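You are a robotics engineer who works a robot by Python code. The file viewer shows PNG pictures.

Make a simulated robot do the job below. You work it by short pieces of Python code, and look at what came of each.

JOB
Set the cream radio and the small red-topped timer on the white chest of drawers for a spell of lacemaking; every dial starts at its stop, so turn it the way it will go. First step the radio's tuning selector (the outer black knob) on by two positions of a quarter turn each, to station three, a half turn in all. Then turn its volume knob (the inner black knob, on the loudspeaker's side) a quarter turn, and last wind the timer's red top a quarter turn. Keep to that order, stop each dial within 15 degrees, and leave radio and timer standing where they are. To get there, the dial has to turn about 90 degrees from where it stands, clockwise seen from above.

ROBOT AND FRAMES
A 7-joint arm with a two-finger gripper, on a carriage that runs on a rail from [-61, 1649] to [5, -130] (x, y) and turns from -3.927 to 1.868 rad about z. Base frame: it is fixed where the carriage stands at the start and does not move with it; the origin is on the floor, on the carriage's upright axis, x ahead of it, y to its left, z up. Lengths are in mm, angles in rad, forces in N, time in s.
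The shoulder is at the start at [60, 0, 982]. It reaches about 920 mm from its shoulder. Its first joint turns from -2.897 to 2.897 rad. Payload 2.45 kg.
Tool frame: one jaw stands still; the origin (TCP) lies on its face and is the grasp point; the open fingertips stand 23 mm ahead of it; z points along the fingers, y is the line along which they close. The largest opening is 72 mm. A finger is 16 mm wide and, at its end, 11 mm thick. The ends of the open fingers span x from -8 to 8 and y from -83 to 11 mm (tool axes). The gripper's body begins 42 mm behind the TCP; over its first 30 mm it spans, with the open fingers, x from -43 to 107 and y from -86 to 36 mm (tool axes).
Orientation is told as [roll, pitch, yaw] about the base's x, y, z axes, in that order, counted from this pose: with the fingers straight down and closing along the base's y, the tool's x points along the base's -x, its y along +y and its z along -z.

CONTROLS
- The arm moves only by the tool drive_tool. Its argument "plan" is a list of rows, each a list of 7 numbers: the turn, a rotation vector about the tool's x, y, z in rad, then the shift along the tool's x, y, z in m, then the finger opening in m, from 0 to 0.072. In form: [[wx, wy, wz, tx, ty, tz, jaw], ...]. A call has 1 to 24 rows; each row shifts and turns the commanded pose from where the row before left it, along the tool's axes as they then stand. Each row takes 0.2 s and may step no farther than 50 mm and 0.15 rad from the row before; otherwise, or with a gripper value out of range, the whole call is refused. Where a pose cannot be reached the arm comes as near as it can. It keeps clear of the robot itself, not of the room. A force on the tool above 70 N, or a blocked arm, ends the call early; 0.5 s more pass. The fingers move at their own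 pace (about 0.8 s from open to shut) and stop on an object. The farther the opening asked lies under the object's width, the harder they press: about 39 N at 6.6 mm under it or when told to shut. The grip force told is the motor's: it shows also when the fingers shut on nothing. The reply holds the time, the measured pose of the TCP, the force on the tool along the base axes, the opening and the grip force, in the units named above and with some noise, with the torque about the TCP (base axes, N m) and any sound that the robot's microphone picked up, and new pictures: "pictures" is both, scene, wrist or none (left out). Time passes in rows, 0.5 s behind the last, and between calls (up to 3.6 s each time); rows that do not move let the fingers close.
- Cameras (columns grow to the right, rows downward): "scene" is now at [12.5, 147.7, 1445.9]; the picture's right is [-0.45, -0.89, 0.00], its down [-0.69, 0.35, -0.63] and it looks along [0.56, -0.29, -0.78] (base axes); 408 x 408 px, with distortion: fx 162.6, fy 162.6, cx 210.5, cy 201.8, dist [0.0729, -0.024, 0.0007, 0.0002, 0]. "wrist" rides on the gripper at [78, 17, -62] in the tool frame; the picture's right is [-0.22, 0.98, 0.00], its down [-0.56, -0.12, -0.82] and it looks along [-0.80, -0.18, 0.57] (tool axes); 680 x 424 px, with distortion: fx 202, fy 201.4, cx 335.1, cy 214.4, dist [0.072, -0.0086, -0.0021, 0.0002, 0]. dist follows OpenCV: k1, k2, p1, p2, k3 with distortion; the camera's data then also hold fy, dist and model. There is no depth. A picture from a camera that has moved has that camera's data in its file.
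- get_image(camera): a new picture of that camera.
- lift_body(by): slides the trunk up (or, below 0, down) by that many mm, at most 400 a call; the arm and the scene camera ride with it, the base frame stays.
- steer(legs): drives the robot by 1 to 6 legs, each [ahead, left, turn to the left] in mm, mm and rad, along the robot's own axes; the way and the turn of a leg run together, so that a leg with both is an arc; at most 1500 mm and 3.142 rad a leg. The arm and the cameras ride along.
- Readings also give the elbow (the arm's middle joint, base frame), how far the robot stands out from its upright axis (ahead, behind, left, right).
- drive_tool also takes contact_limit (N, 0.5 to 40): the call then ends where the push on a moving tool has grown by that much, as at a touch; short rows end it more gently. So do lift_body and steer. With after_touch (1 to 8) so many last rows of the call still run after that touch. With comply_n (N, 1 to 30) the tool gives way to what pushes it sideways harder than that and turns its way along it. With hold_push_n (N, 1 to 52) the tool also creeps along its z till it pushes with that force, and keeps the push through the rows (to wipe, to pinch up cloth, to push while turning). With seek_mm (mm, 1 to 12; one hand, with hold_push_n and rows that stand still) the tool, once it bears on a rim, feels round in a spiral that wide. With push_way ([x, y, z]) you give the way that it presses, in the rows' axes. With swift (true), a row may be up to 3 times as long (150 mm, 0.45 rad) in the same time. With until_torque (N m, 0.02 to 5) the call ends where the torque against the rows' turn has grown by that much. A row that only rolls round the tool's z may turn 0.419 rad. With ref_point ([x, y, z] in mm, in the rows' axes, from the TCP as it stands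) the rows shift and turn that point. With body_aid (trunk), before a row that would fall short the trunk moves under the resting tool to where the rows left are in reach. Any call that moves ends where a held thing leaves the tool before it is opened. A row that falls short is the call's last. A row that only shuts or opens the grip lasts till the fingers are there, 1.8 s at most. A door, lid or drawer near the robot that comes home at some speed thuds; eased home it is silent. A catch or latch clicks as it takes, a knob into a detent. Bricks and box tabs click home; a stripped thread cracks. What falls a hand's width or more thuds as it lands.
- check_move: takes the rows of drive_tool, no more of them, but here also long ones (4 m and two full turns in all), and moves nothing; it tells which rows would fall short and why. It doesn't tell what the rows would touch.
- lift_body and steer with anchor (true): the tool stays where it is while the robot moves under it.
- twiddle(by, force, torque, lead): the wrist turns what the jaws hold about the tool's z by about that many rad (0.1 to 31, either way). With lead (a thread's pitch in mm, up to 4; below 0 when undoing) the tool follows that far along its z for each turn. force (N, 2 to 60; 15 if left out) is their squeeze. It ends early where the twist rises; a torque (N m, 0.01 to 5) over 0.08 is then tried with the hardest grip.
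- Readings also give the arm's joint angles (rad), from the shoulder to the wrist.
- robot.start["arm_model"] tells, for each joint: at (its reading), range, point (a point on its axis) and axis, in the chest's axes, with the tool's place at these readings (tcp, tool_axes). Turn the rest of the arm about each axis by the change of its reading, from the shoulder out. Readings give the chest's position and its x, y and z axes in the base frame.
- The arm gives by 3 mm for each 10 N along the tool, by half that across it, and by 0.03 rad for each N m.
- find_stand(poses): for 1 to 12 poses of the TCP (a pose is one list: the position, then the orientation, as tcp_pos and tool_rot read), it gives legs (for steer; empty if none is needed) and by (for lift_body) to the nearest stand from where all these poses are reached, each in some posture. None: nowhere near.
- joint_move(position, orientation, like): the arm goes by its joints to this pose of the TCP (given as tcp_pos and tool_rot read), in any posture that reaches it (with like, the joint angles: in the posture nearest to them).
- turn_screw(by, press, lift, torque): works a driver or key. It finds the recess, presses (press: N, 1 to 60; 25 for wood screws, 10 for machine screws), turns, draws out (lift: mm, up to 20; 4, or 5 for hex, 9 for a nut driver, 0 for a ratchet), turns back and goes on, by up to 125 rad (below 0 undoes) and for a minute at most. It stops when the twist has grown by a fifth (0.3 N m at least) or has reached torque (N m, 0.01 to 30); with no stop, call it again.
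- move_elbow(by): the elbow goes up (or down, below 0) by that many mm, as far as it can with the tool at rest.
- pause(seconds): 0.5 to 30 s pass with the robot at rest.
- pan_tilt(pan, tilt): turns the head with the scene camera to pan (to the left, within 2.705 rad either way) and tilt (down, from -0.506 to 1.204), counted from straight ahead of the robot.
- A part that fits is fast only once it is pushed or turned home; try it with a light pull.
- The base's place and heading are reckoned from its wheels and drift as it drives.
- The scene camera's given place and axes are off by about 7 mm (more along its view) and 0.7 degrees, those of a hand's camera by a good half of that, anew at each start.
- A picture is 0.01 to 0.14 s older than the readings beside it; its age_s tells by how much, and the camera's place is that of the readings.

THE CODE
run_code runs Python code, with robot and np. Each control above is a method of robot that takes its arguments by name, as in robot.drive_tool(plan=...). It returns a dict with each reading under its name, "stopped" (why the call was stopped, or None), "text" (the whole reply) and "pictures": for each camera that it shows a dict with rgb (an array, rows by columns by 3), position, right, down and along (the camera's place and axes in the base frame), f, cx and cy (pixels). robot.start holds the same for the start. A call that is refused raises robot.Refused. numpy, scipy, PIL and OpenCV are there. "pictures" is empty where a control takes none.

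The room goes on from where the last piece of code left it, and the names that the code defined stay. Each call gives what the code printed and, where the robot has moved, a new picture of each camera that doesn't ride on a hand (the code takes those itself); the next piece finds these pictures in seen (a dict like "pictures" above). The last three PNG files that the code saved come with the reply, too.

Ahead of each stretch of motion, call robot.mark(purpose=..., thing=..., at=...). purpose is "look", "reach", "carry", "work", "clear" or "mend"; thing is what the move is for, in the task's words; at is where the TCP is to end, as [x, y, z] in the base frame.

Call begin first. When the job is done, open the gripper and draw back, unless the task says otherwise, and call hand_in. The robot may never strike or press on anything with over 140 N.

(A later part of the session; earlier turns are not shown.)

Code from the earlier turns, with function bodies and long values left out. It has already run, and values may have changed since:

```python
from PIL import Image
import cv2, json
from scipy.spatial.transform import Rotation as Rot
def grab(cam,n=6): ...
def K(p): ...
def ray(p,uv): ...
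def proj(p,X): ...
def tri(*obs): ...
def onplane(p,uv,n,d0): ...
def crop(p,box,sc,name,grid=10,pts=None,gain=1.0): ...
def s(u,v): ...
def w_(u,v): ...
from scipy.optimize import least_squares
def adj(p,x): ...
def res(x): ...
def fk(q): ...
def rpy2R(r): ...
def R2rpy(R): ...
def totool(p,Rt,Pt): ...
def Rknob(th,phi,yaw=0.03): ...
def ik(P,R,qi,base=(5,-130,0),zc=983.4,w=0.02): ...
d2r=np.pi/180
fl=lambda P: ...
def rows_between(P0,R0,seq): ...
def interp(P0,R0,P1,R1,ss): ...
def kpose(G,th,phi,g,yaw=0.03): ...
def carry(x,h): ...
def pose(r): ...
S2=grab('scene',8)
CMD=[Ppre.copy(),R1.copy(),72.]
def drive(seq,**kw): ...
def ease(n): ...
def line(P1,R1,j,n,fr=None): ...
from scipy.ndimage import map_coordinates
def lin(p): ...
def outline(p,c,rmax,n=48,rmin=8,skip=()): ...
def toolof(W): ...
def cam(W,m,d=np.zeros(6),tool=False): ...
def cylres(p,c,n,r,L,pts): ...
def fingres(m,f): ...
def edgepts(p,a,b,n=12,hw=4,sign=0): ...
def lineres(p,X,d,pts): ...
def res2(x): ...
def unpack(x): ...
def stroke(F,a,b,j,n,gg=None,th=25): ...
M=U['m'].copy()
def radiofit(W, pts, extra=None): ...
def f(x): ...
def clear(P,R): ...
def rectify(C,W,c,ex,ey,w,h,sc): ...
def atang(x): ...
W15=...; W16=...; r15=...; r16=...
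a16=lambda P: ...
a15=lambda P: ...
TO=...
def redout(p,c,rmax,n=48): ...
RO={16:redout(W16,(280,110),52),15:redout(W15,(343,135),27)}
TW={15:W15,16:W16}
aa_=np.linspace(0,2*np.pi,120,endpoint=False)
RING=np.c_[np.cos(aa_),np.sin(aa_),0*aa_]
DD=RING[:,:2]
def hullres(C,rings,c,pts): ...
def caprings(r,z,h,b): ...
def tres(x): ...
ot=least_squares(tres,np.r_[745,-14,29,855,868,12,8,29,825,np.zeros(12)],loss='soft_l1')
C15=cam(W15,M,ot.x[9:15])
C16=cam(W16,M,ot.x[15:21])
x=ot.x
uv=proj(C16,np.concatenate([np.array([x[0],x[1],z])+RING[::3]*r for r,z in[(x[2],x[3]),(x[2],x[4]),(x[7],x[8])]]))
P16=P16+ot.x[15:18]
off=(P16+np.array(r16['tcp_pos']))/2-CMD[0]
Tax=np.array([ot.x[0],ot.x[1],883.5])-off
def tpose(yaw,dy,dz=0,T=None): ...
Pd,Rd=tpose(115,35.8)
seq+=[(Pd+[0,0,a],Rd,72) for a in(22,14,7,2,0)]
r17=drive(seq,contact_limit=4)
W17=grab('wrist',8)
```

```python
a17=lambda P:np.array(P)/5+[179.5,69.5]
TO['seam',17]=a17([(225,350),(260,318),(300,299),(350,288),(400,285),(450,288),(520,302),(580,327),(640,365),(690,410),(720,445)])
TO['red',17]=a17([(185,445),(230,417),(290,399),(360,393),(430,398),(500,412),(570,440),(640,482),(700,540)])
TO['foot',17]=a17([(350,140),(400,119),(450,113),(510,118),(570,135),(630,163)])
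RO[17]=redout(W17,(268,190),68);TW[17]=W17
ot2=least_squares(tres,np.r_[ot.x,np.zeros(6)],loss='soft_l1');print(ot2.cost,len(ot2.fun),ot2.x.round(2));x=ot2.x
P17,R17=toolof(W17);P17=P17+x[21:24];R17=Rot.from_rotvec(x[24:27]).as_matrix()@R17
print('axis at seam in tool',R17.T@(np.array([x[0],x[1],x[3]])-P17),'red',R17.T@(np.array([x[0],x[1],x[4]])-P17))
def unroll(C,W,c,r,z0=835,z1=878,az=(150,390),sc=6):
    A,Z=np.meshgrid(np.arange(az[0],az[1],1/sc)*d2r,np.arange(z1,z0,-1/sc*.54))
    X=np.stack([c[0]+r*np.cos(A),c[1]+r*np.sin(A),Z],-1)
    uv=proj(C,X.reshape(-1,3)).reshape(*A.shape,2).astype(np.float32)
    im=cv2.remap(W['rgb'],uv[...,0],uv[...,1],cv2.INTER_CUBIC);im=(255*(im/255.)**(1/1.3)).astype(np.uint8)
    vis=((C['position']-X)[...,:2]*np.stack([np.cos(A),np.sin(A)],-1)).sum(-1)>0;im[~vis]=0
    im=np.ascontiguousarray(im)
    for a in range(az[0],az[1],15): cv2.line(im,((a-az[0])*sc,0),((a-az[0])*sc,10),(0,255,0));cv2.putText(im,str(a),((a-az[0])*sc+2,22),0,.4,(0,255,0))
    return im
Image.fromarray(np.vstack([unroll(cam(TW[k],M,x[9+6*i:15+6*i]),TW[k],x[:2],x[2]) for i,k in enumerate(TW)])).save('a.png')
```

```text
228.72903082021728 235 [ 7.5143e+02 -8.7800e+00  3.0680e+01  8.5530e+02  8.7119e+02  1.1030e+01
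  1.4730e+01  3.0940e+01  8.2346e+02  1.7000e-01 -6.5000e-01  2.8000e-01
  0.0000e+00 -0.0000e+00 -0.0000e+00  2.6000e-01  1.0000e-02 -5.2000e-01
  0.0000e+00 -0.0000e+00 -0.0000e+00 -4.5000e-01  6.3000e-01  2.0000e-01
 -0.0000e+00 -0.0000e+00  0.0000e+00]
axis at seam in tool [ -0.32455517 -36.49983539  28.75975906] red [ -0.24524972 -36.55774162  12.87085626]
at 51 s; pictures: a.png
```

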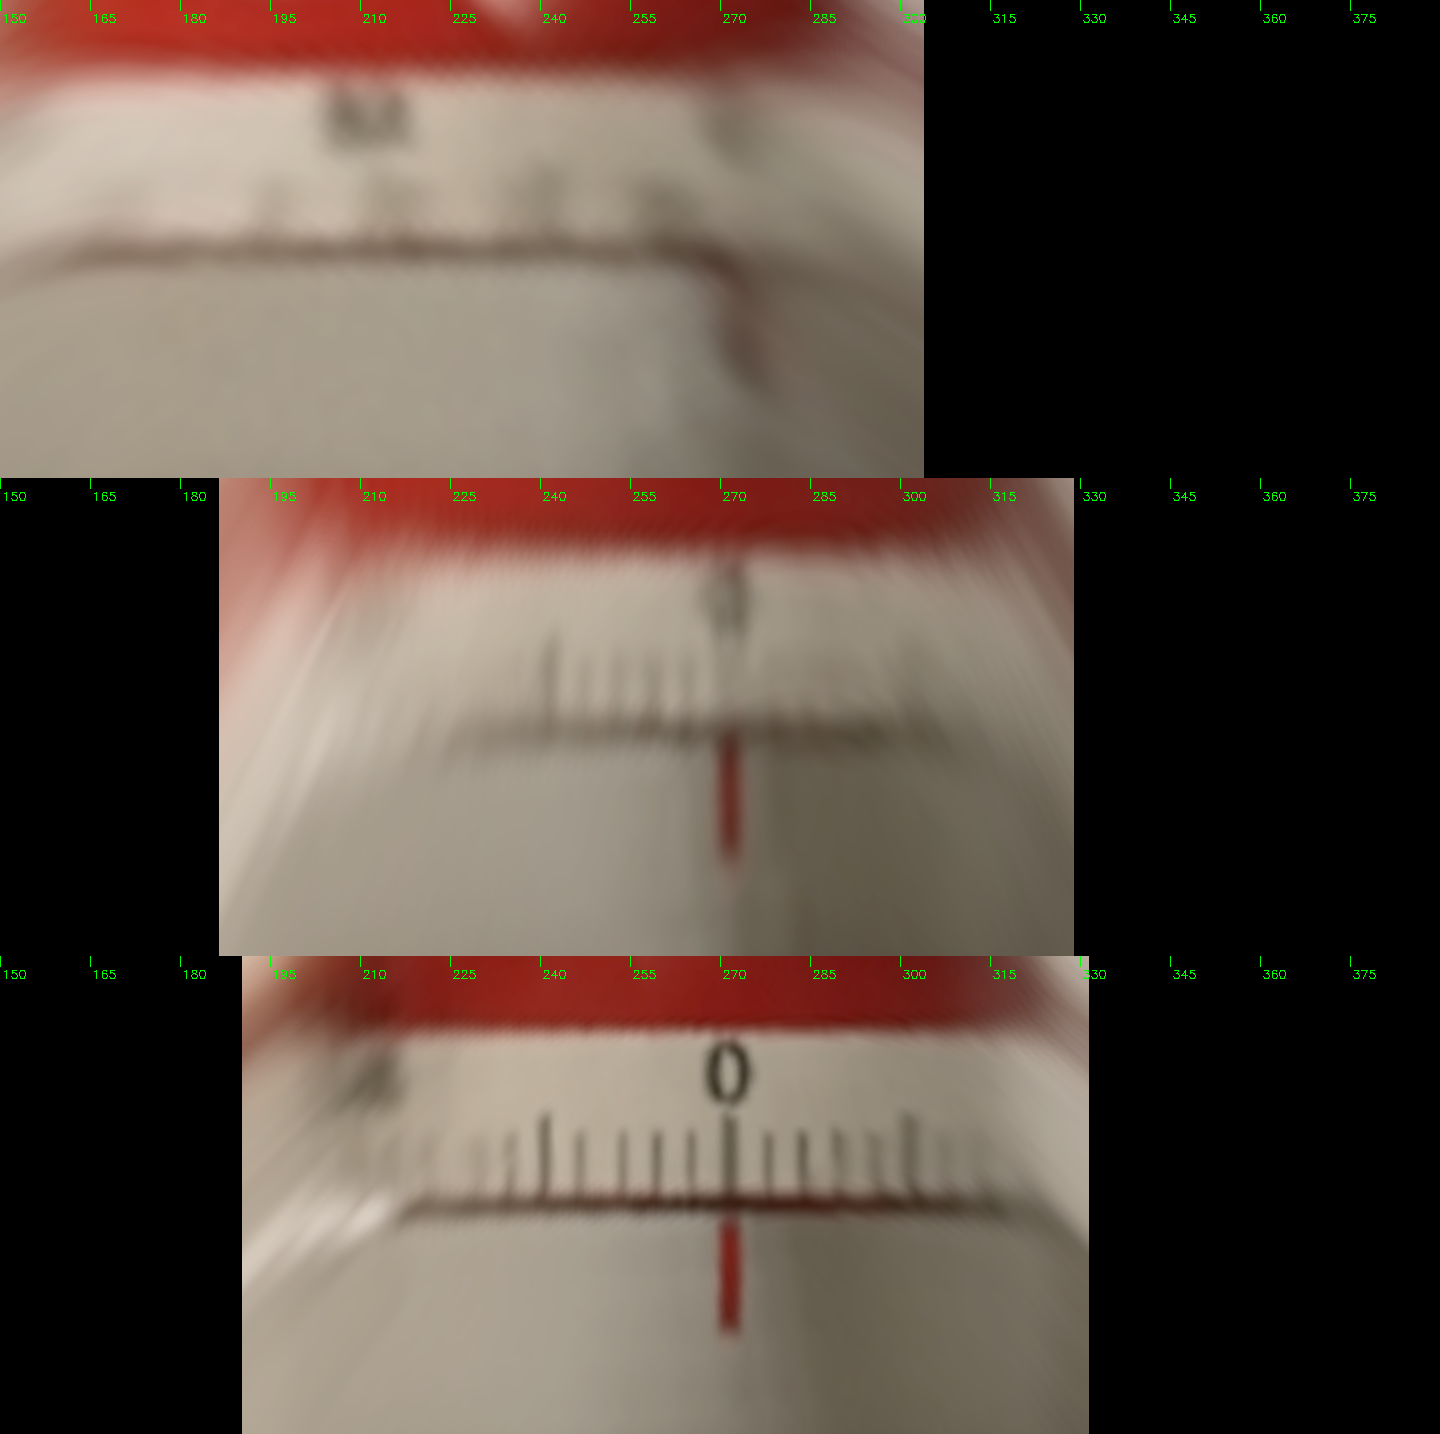

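```python
Tax=CMD[0]+CMD[1]@np.array([-0.4,-36.5,0])
Pg,Rg=tpose(115,30.8)
robot.mark(purpose='reach',thing="timer's red top",at=[float(a) for a in Pg])
seq=[(P,R,j) for (P,R),j in zip(interp(CMD[0],CMD[1],Pg,Rg,[.6,1,1,1]),[68.5,65,55,55])]
r18=drive(seq);print(r18['text'])
W18=grab('wrist',6);crop(W18,(180,70,380,280),5,'a.png',gain=1.5)
```

```text
stopped: None | err [1.  0.1 1. ] [-0.16 -0.07  0.11]
clock: 52.0
tcp_pos: [722.4, -23.0, 883.0]
tool_rot: [0.0, 0.003, 2.009]
force: [0.0, 0.6, 0.9]
mean force: [0.39, -0.35, 0.51]
torque: [0.02, 0.01, 0.0]
width: 60.0
grip_force: 34.4
joint angles: [-0.321, 1.028, 0.391, 1.016, -0.752, 1.37, -2.018]
elbow: [424.2, -126.2, 1161.9]
joints allow a turn about the tool's z of: [6.283, -1.047]
trunk travel left (down, up): [-465.0, 125.0]
robot x, y, heading: [5.1, -120.3, -0.311]
stands out: [725.0, 782.0, 1912.0, 242.0]
chest position: [4.9, -126.4, 981.4]
chest axes: [[0.9536, -0.301, 0.0], [0.301, 0.9536, 0.0], [0.0, 0.0, 1.0]]
head pan, tilt: [-0.471, 0.887]
at 52 s; pictures: scene, a.png
```

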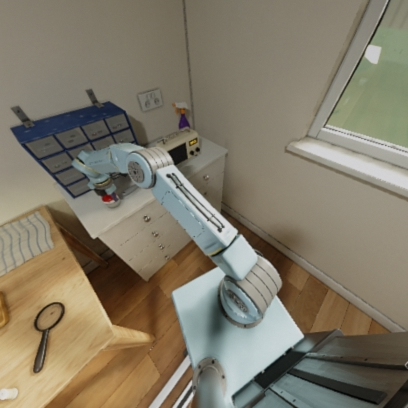

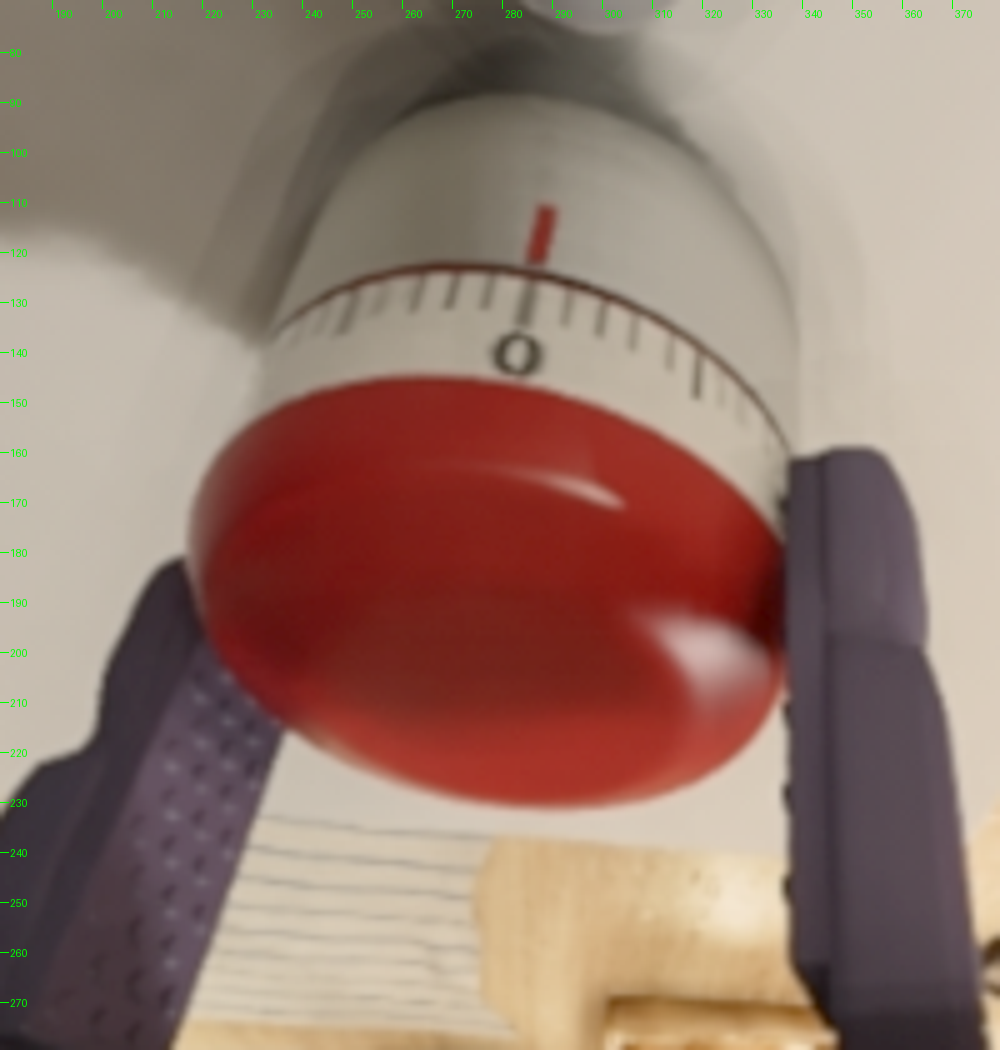

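```python
s18=a17([(275,330),(310,300),(360,278),(410,268),(460,266),(520,271),(580,287),(640,313),(700,352),(750,400),(780,437)])
r18p=a17([(245,420),(290,396),(350,380),(420,374),(490,380),(560,396),(630,425),(700,468),(760,522)])
ro=redout(W18,(277,187),66);ro=ro[ro[:,0]<332]
CT=cam(W18,M,tool=True);x=ot2.x
def f(v):
    c=v[:2];zs=v[2]
    # tool z points down
    def hr(rings,pts):
        uv=proj(CT,np.concatenate([np.array([c[0],c[1],zs-(z-x[3])])+RING*r for r,z in rings]));return ((pts@DD.T)-(uv@DD.T).max(0)).max(1)
    return np.r_[hr([(x[2],x[3])],s18),hr([(x[2],x[4])],r18p),hr(caprings(x[2],x[4],x[5],x[6]),ro)]
oo=least_squares(f,[0,-30,29],loss='soft_l1',f_scale=.4);print(oo.x,np.abs(oo.fun).mean())
```

```text
[  0.9707256  -29.99904818  27.85765901] 2.5585823345461454
at 52 s; pictures: none, as the robot has not moved
```

```python
gT=np.array([0.6,-30.0,0]);Tax=CMD[0]+CMD[1]@gT
def tp(yaw,g_=gT,dz=0):
    R=rpy2R([0,0,yaw*d2r]);return Tax-R@g_+[0,0,dz],R
n=16;t=np.arange(1,n+1)/n;e=.5*t+.5*t*t*(3-2*t)
seq=[(CMD[0],CMD[1],55)]*4+[(*tp(115-91*a),55) for a in e]
chk=robot.check_move(plan=rows_between(CMD[0],CMD[1],seq))['text'];print(chk)
if 'every row' in chk:
    robot.mark(purpose='work',thing="timer's red top",at=[float(a) for a in seq[-1][0]])
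    r19=drive(seq,hold_push_n=10);print(r19['text'])
    W19=grab('wrist',6);crop(W19,(180,70,380,280),5,'a.png',gain=1.5)
    Image.fromarray(W19['rgb']).resize((1360,848),Image.LANCZOS).save('b.png')
```

```text
every row is in reach
stopped: None | err [1.  0.8 0.5] [-0.06 -0.15  0.12]
clock: 56.4
tcp_pos: [738.2, 17.4, 882.5]
tool_rot: [-0.002, -0.002, 0.421]
force: [-1.1, -0.4, 9.5]
torque: [-0.02, 0.11, -0.02]
width: 60.0
grip_force: 34.2
joint angles: [-0.513, 1.087, 0.079, 0.829, -0.494, 1.454, -0.571]
elbow: [429.2, -66.4, 1139.4]
joints allow a turn about the tool's z of: [4.363, -2.618]
trunk travel left (down, up): [-465.0, 125.0]
robot x, y, heading: [5.1, -120.3, -0.311]
stands out: [724.0, 782.0, 1912.0, 242.0]
chest position: [4.4, -126.5, 981.4]
chest axes: [[0.9536, -0.3011, 0.0005], [0.3011, 0.9536, 0.0003], [-0.0006, -0.0001, 1.0]]
head pan, tilt: [-0.471, 0.887]
at 56 s; pictures: scene, a.png, b.png
```

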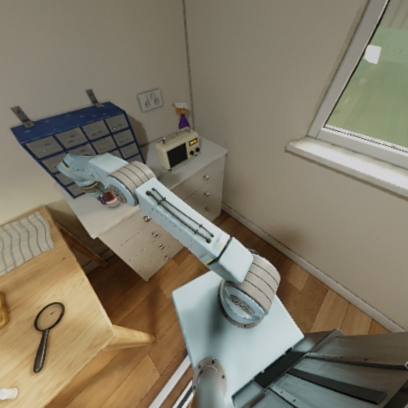

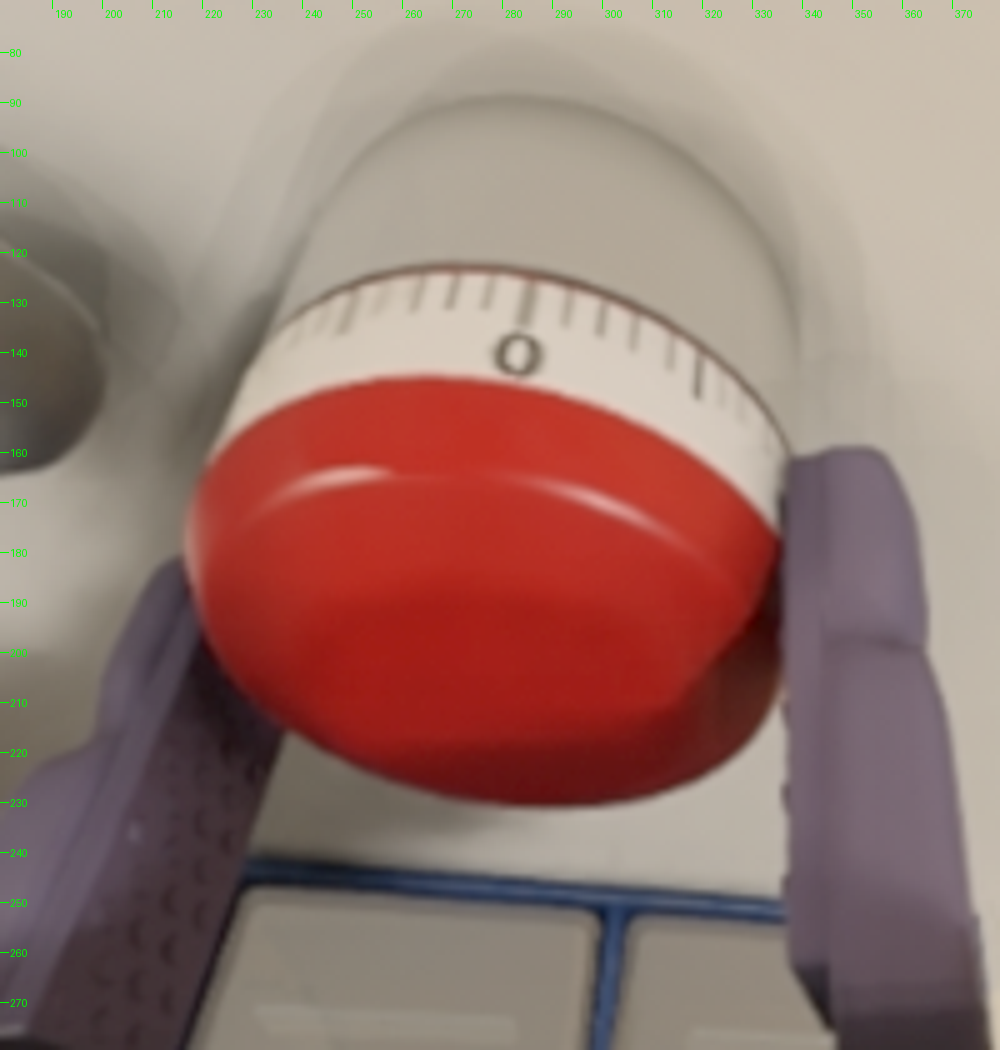

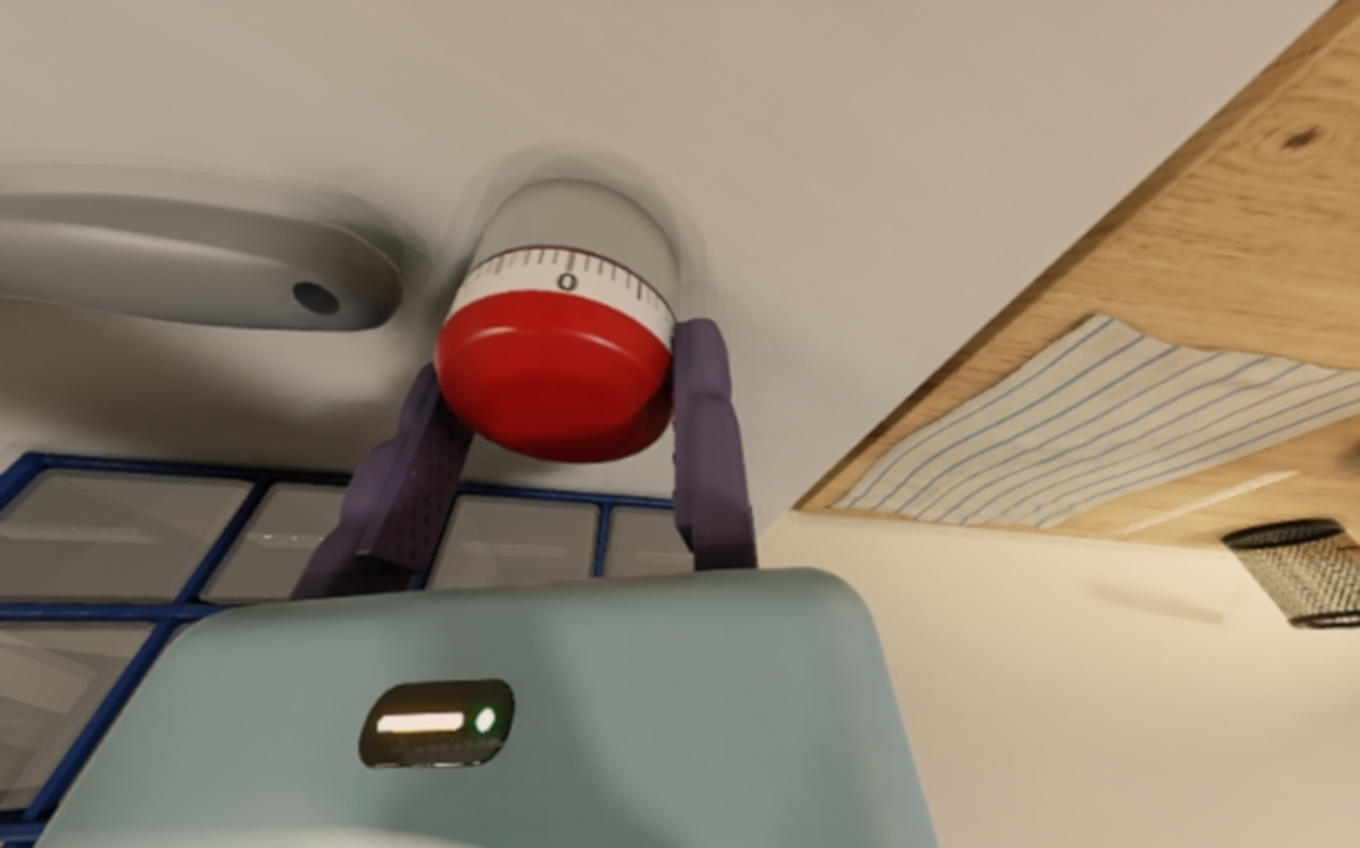

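```python
gOo=np.array([0.6,-35.8,0])
Pe=np.array([672,-75,975.]);Re=rpy2R([0,0,58*d2r])
Pu,Ru=tp(24,gOo,48)
seq=[(CMD[0]+[0,0,2],CMD[1],55),(CMD[0]+[0,0,2],CMD[1],72),(*tp(24,gOo,4),72),(*tp(24,gOo,14),72),(*tp(24,gOo,30),72),(Pu,Ru,72)]
for a,zz in zip([.08,.24,.45,.66,.85,.96,1],[.35,.62,.8,.92,.98,1,1]):
    P,R=interp(Pu,Ru,Pe,Re,[a])[0];P[2]=Pu[2]+(Pe[2]-Pu[2])*zz;seq.append((P,R,72))
for P,R,j in seq[5:]:print(P.round(0),clear(P,R))
robot.mark(purpose='clear',thing="timer's red top",at=[float(a) for a in Pe])
r20=drive(seq);print(r20['text'])
W20=grab('wrist',10)
Image.fromarray(W20['rgb']).resize((1360,848),Image.LANCZOS).save('b.png')
C20=cam(W20,M);uv=proj(C20,np.array([x[0],x[1],860]))[0];print(uv)
u,v=uv.round().astype(int);crop(W20,(u-50,v-45,u+50,v+45),11,'a.png',gain=1.3)
```

```text
[735.  22. 930.] {'radio': 256, 'chest': 82, 'roller': 32, 'cab': 91, 'timer': 22}
[730.  14. 946.] {'radio': 248, 'chest': 98, 'roller': 48, 'cab': 93, 'timer': 38}
[720.  -1. 958.] {'radio': 233, 'chest': 110, 'roller': 60, 'cab': 98, 'timer': 50}
[707. -22. 966.] {'radio': 215, 'chest': 118, 'roller': 68, 'cab': 106, 'timer': 58}
[693. -42. 971.] {'radio': 198, 'chest': 123, 'roller': 73, 'cab': 115, 'timer': 66}
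[681. -60. 974.] {'radio': 184, 'chest': 126, 'roller': 76, 'cab': 124, 'timer': 74}
[675. -71. 975.] {'radio': 177, 'chest': 127, 'roller': 77, 'cab': 130, 'timer': 79}
[672. -75. 975.] {'radio': 174, 'chest': 127, 'roller': 77, 'cab': 132, 'timer': 80}
stopped: None | err [-0.1 -0.6 -3.2] [-0.07 -0.22  0.16]
clock: 59.5
tcp_pos: [671.9, -75.6, 971.8]
tool_rot: [-0.004, -0.001, 1.015]
force: [0.1, -0.3, -0.8]
torque: [0.0, 0.0, 0.02]
width: 72.0
grip_force: 0.1
joint angles: [-0.305, 0.754, 0.213, 1.26, -0.541, 1.344, -1.171]
elbow: [365.6, -137.7, 1253.9]
joints allow a turn about the tool's z of: [5.934, -2.094]
trunk travel left (down, up): [-466.0, 124.0]
robot x, y, heading: [5.1, -120.3, -0.311]
stands out: [706.0, 782.0, 1912.0, 242.0]
chest position: [4.8, -126.4, 981.4]
chest axes: [[0.9536, -0.301, 0.0001], [0.301, 0.9536, 0.0], [-0.0001, 0.0, 1.0]]
head pan, tilt: [-0.471, 0.887]
[327.22849137 183.43767761]
at 60 s; pictures: scene, b.png, a.png
```

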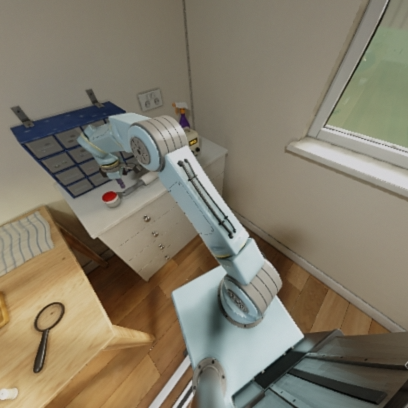

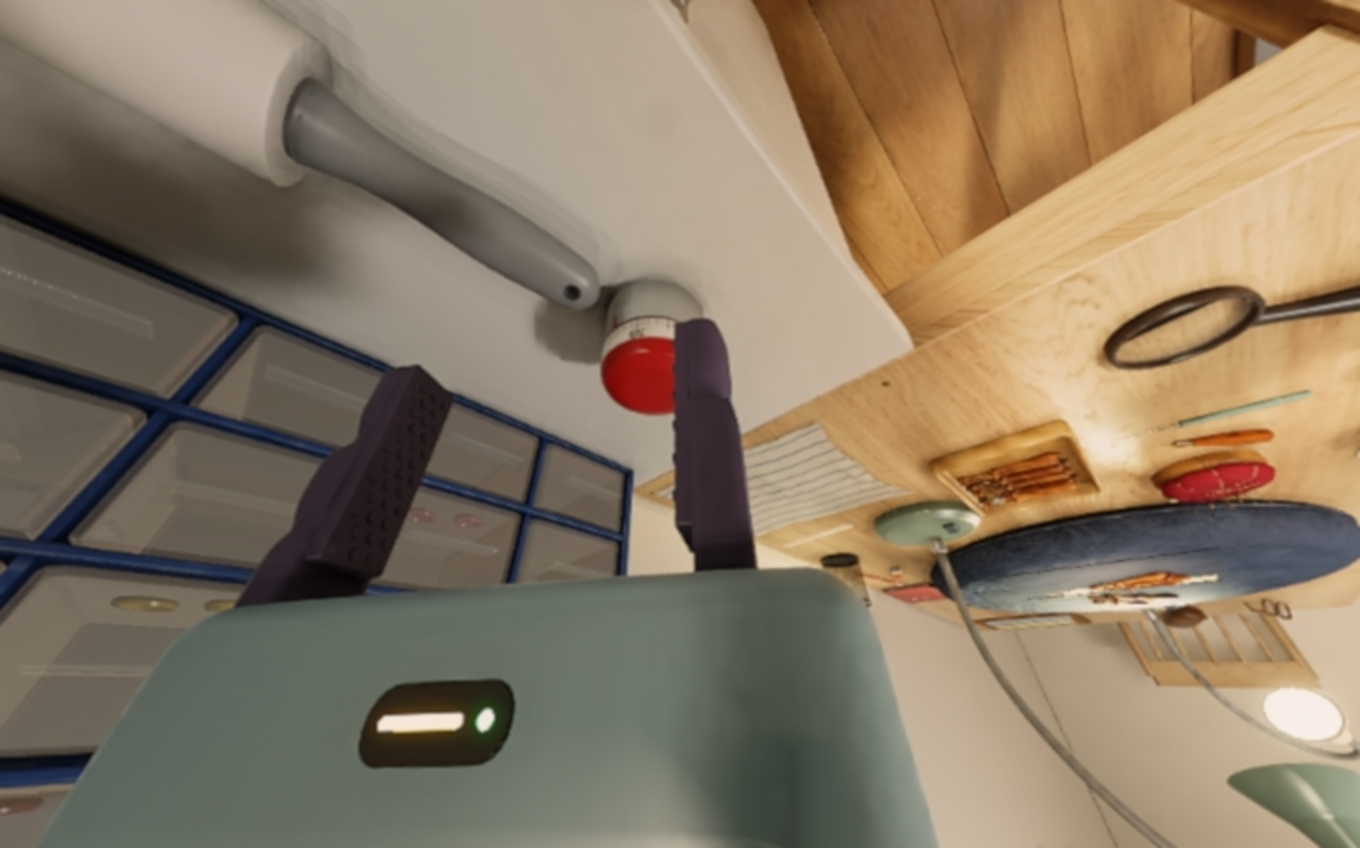

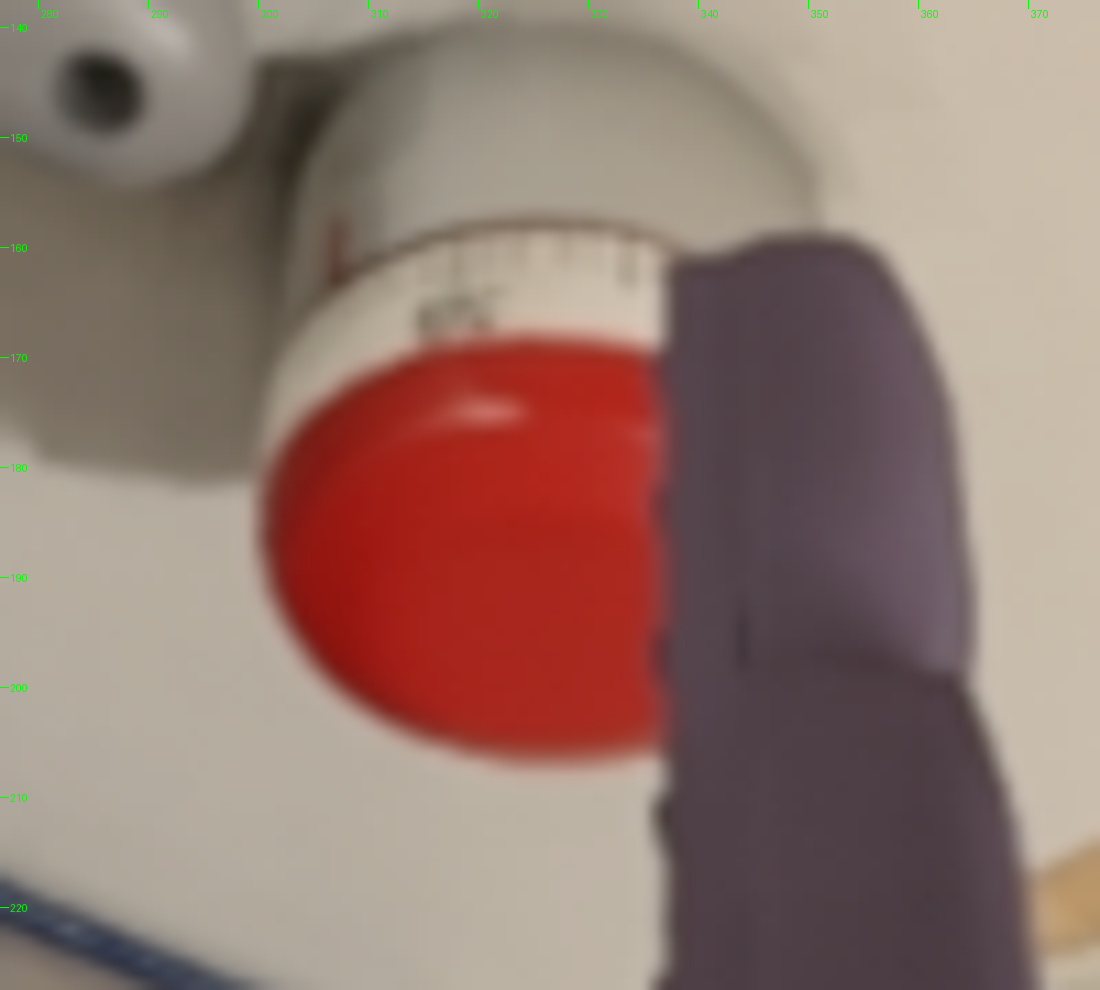

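```python
a20=lambda P:np.array(P)/11+[u-50-.5,v-45-.5]
sp_=a20([(360,275),(420,243),(480,226),(550,220),(620,228),(660,240)]);rp=a20([(330,395),(400,355),(470,337),(540,331),(610,336)]);ro=a20([(259,520),(275,610),(330,695),(420,748),(540,767),(620,763)])
oo=least_squares(lambda c:np.r_[hullres(C20,[(x[2],x[3])],c,sp_),hullres(C20,[(x[2],x[4])],c,rp),hullres(C20,caprings(x[2],x[4],x[5],x[6]),c,ro)],x[:2]);print(oo.x,x[:2],oo.fun.round(1))
Image.fromarray(np.vstack([unroll(cam(W17,M,x[21:27]),W17,x[:2],x[2]),unroll(C20,W20,oo.x,x[2])])).save('a.png')
S4=grab('scene',8)
Image.fromarray(np.hstack([S2['rgb'][85:225,70:230],S4['rgb'][85:225,70:230]])).resize((1600,700),Image.BICUBIC).save('b.png')
```

```text
[748.85599796 -12.13143614] [751.43283377  -8.78439439] [-0.3 -0.1  0.   0.1  0.1 -0.   0.1  0.3  0.2  0.3  0.3 -0.2 -0.3  0.6
  0.7  0.3  0.3]
at 60 s; pictures: a.png, b.png
```

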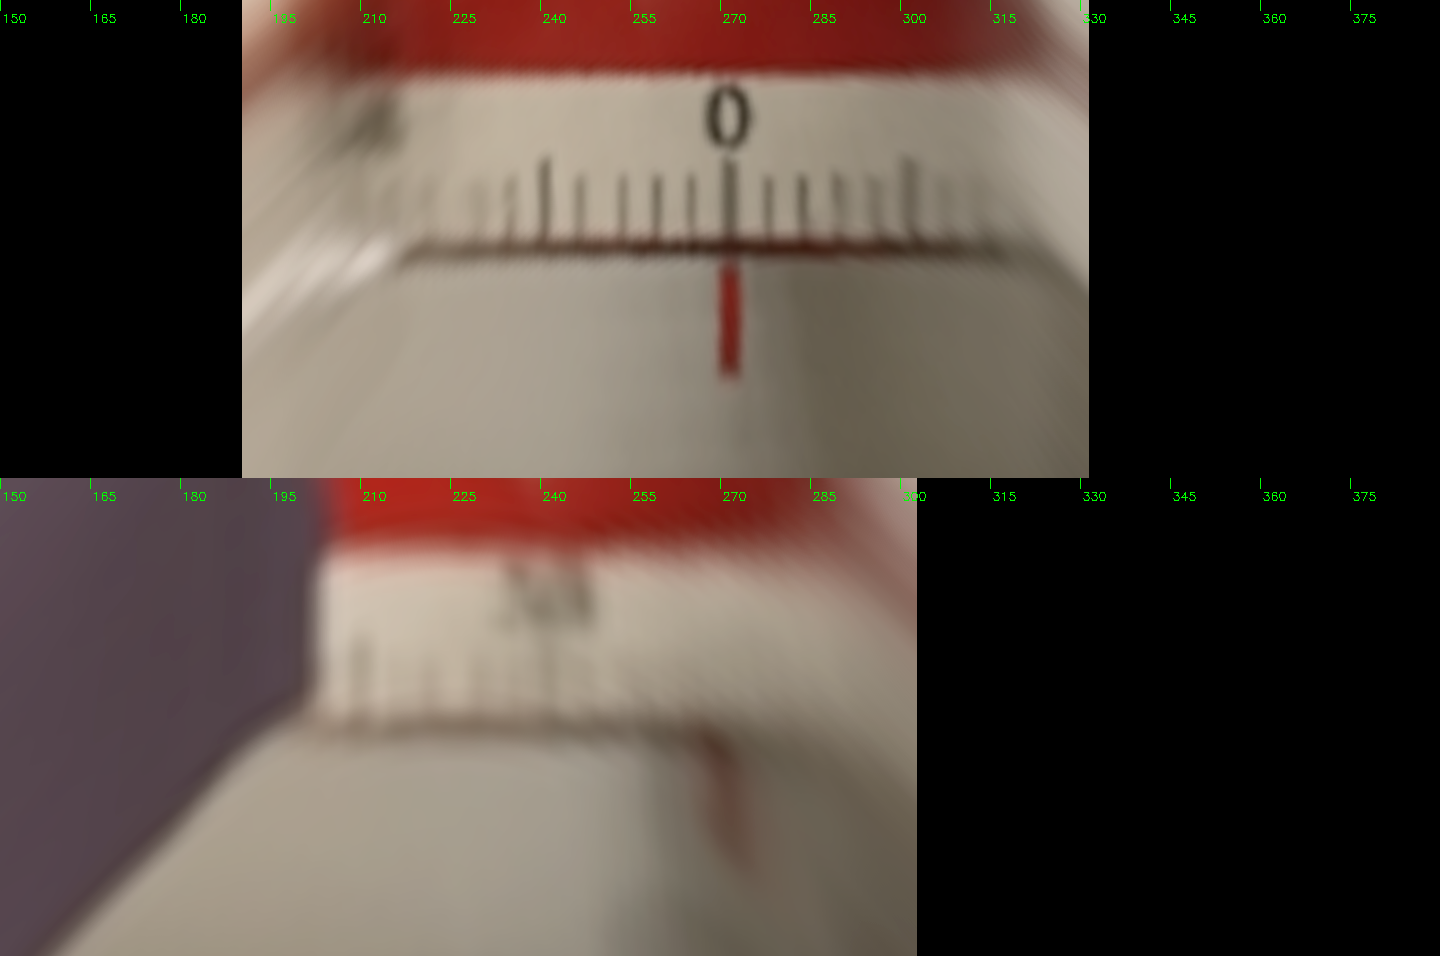

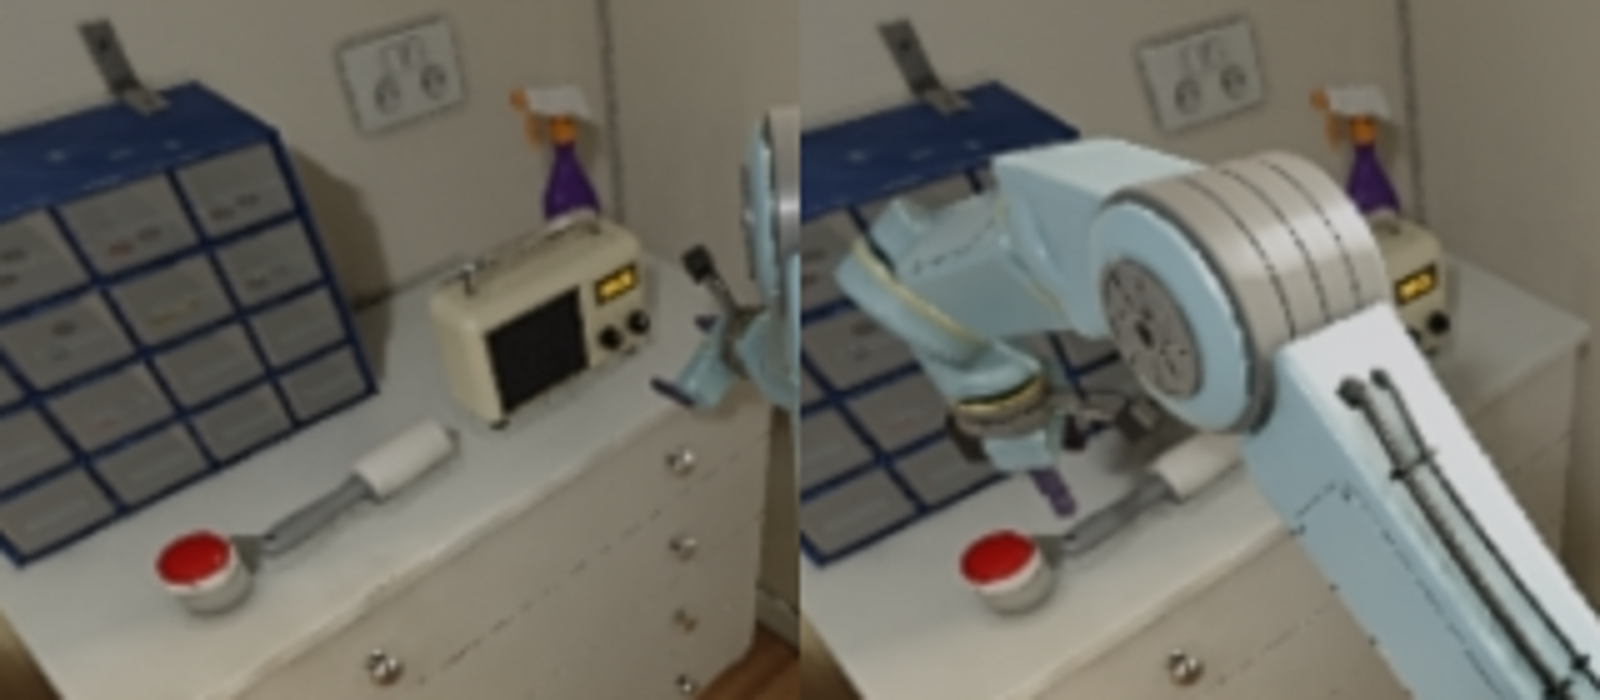

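Request:
hand_in()

```text
Handed in.
```

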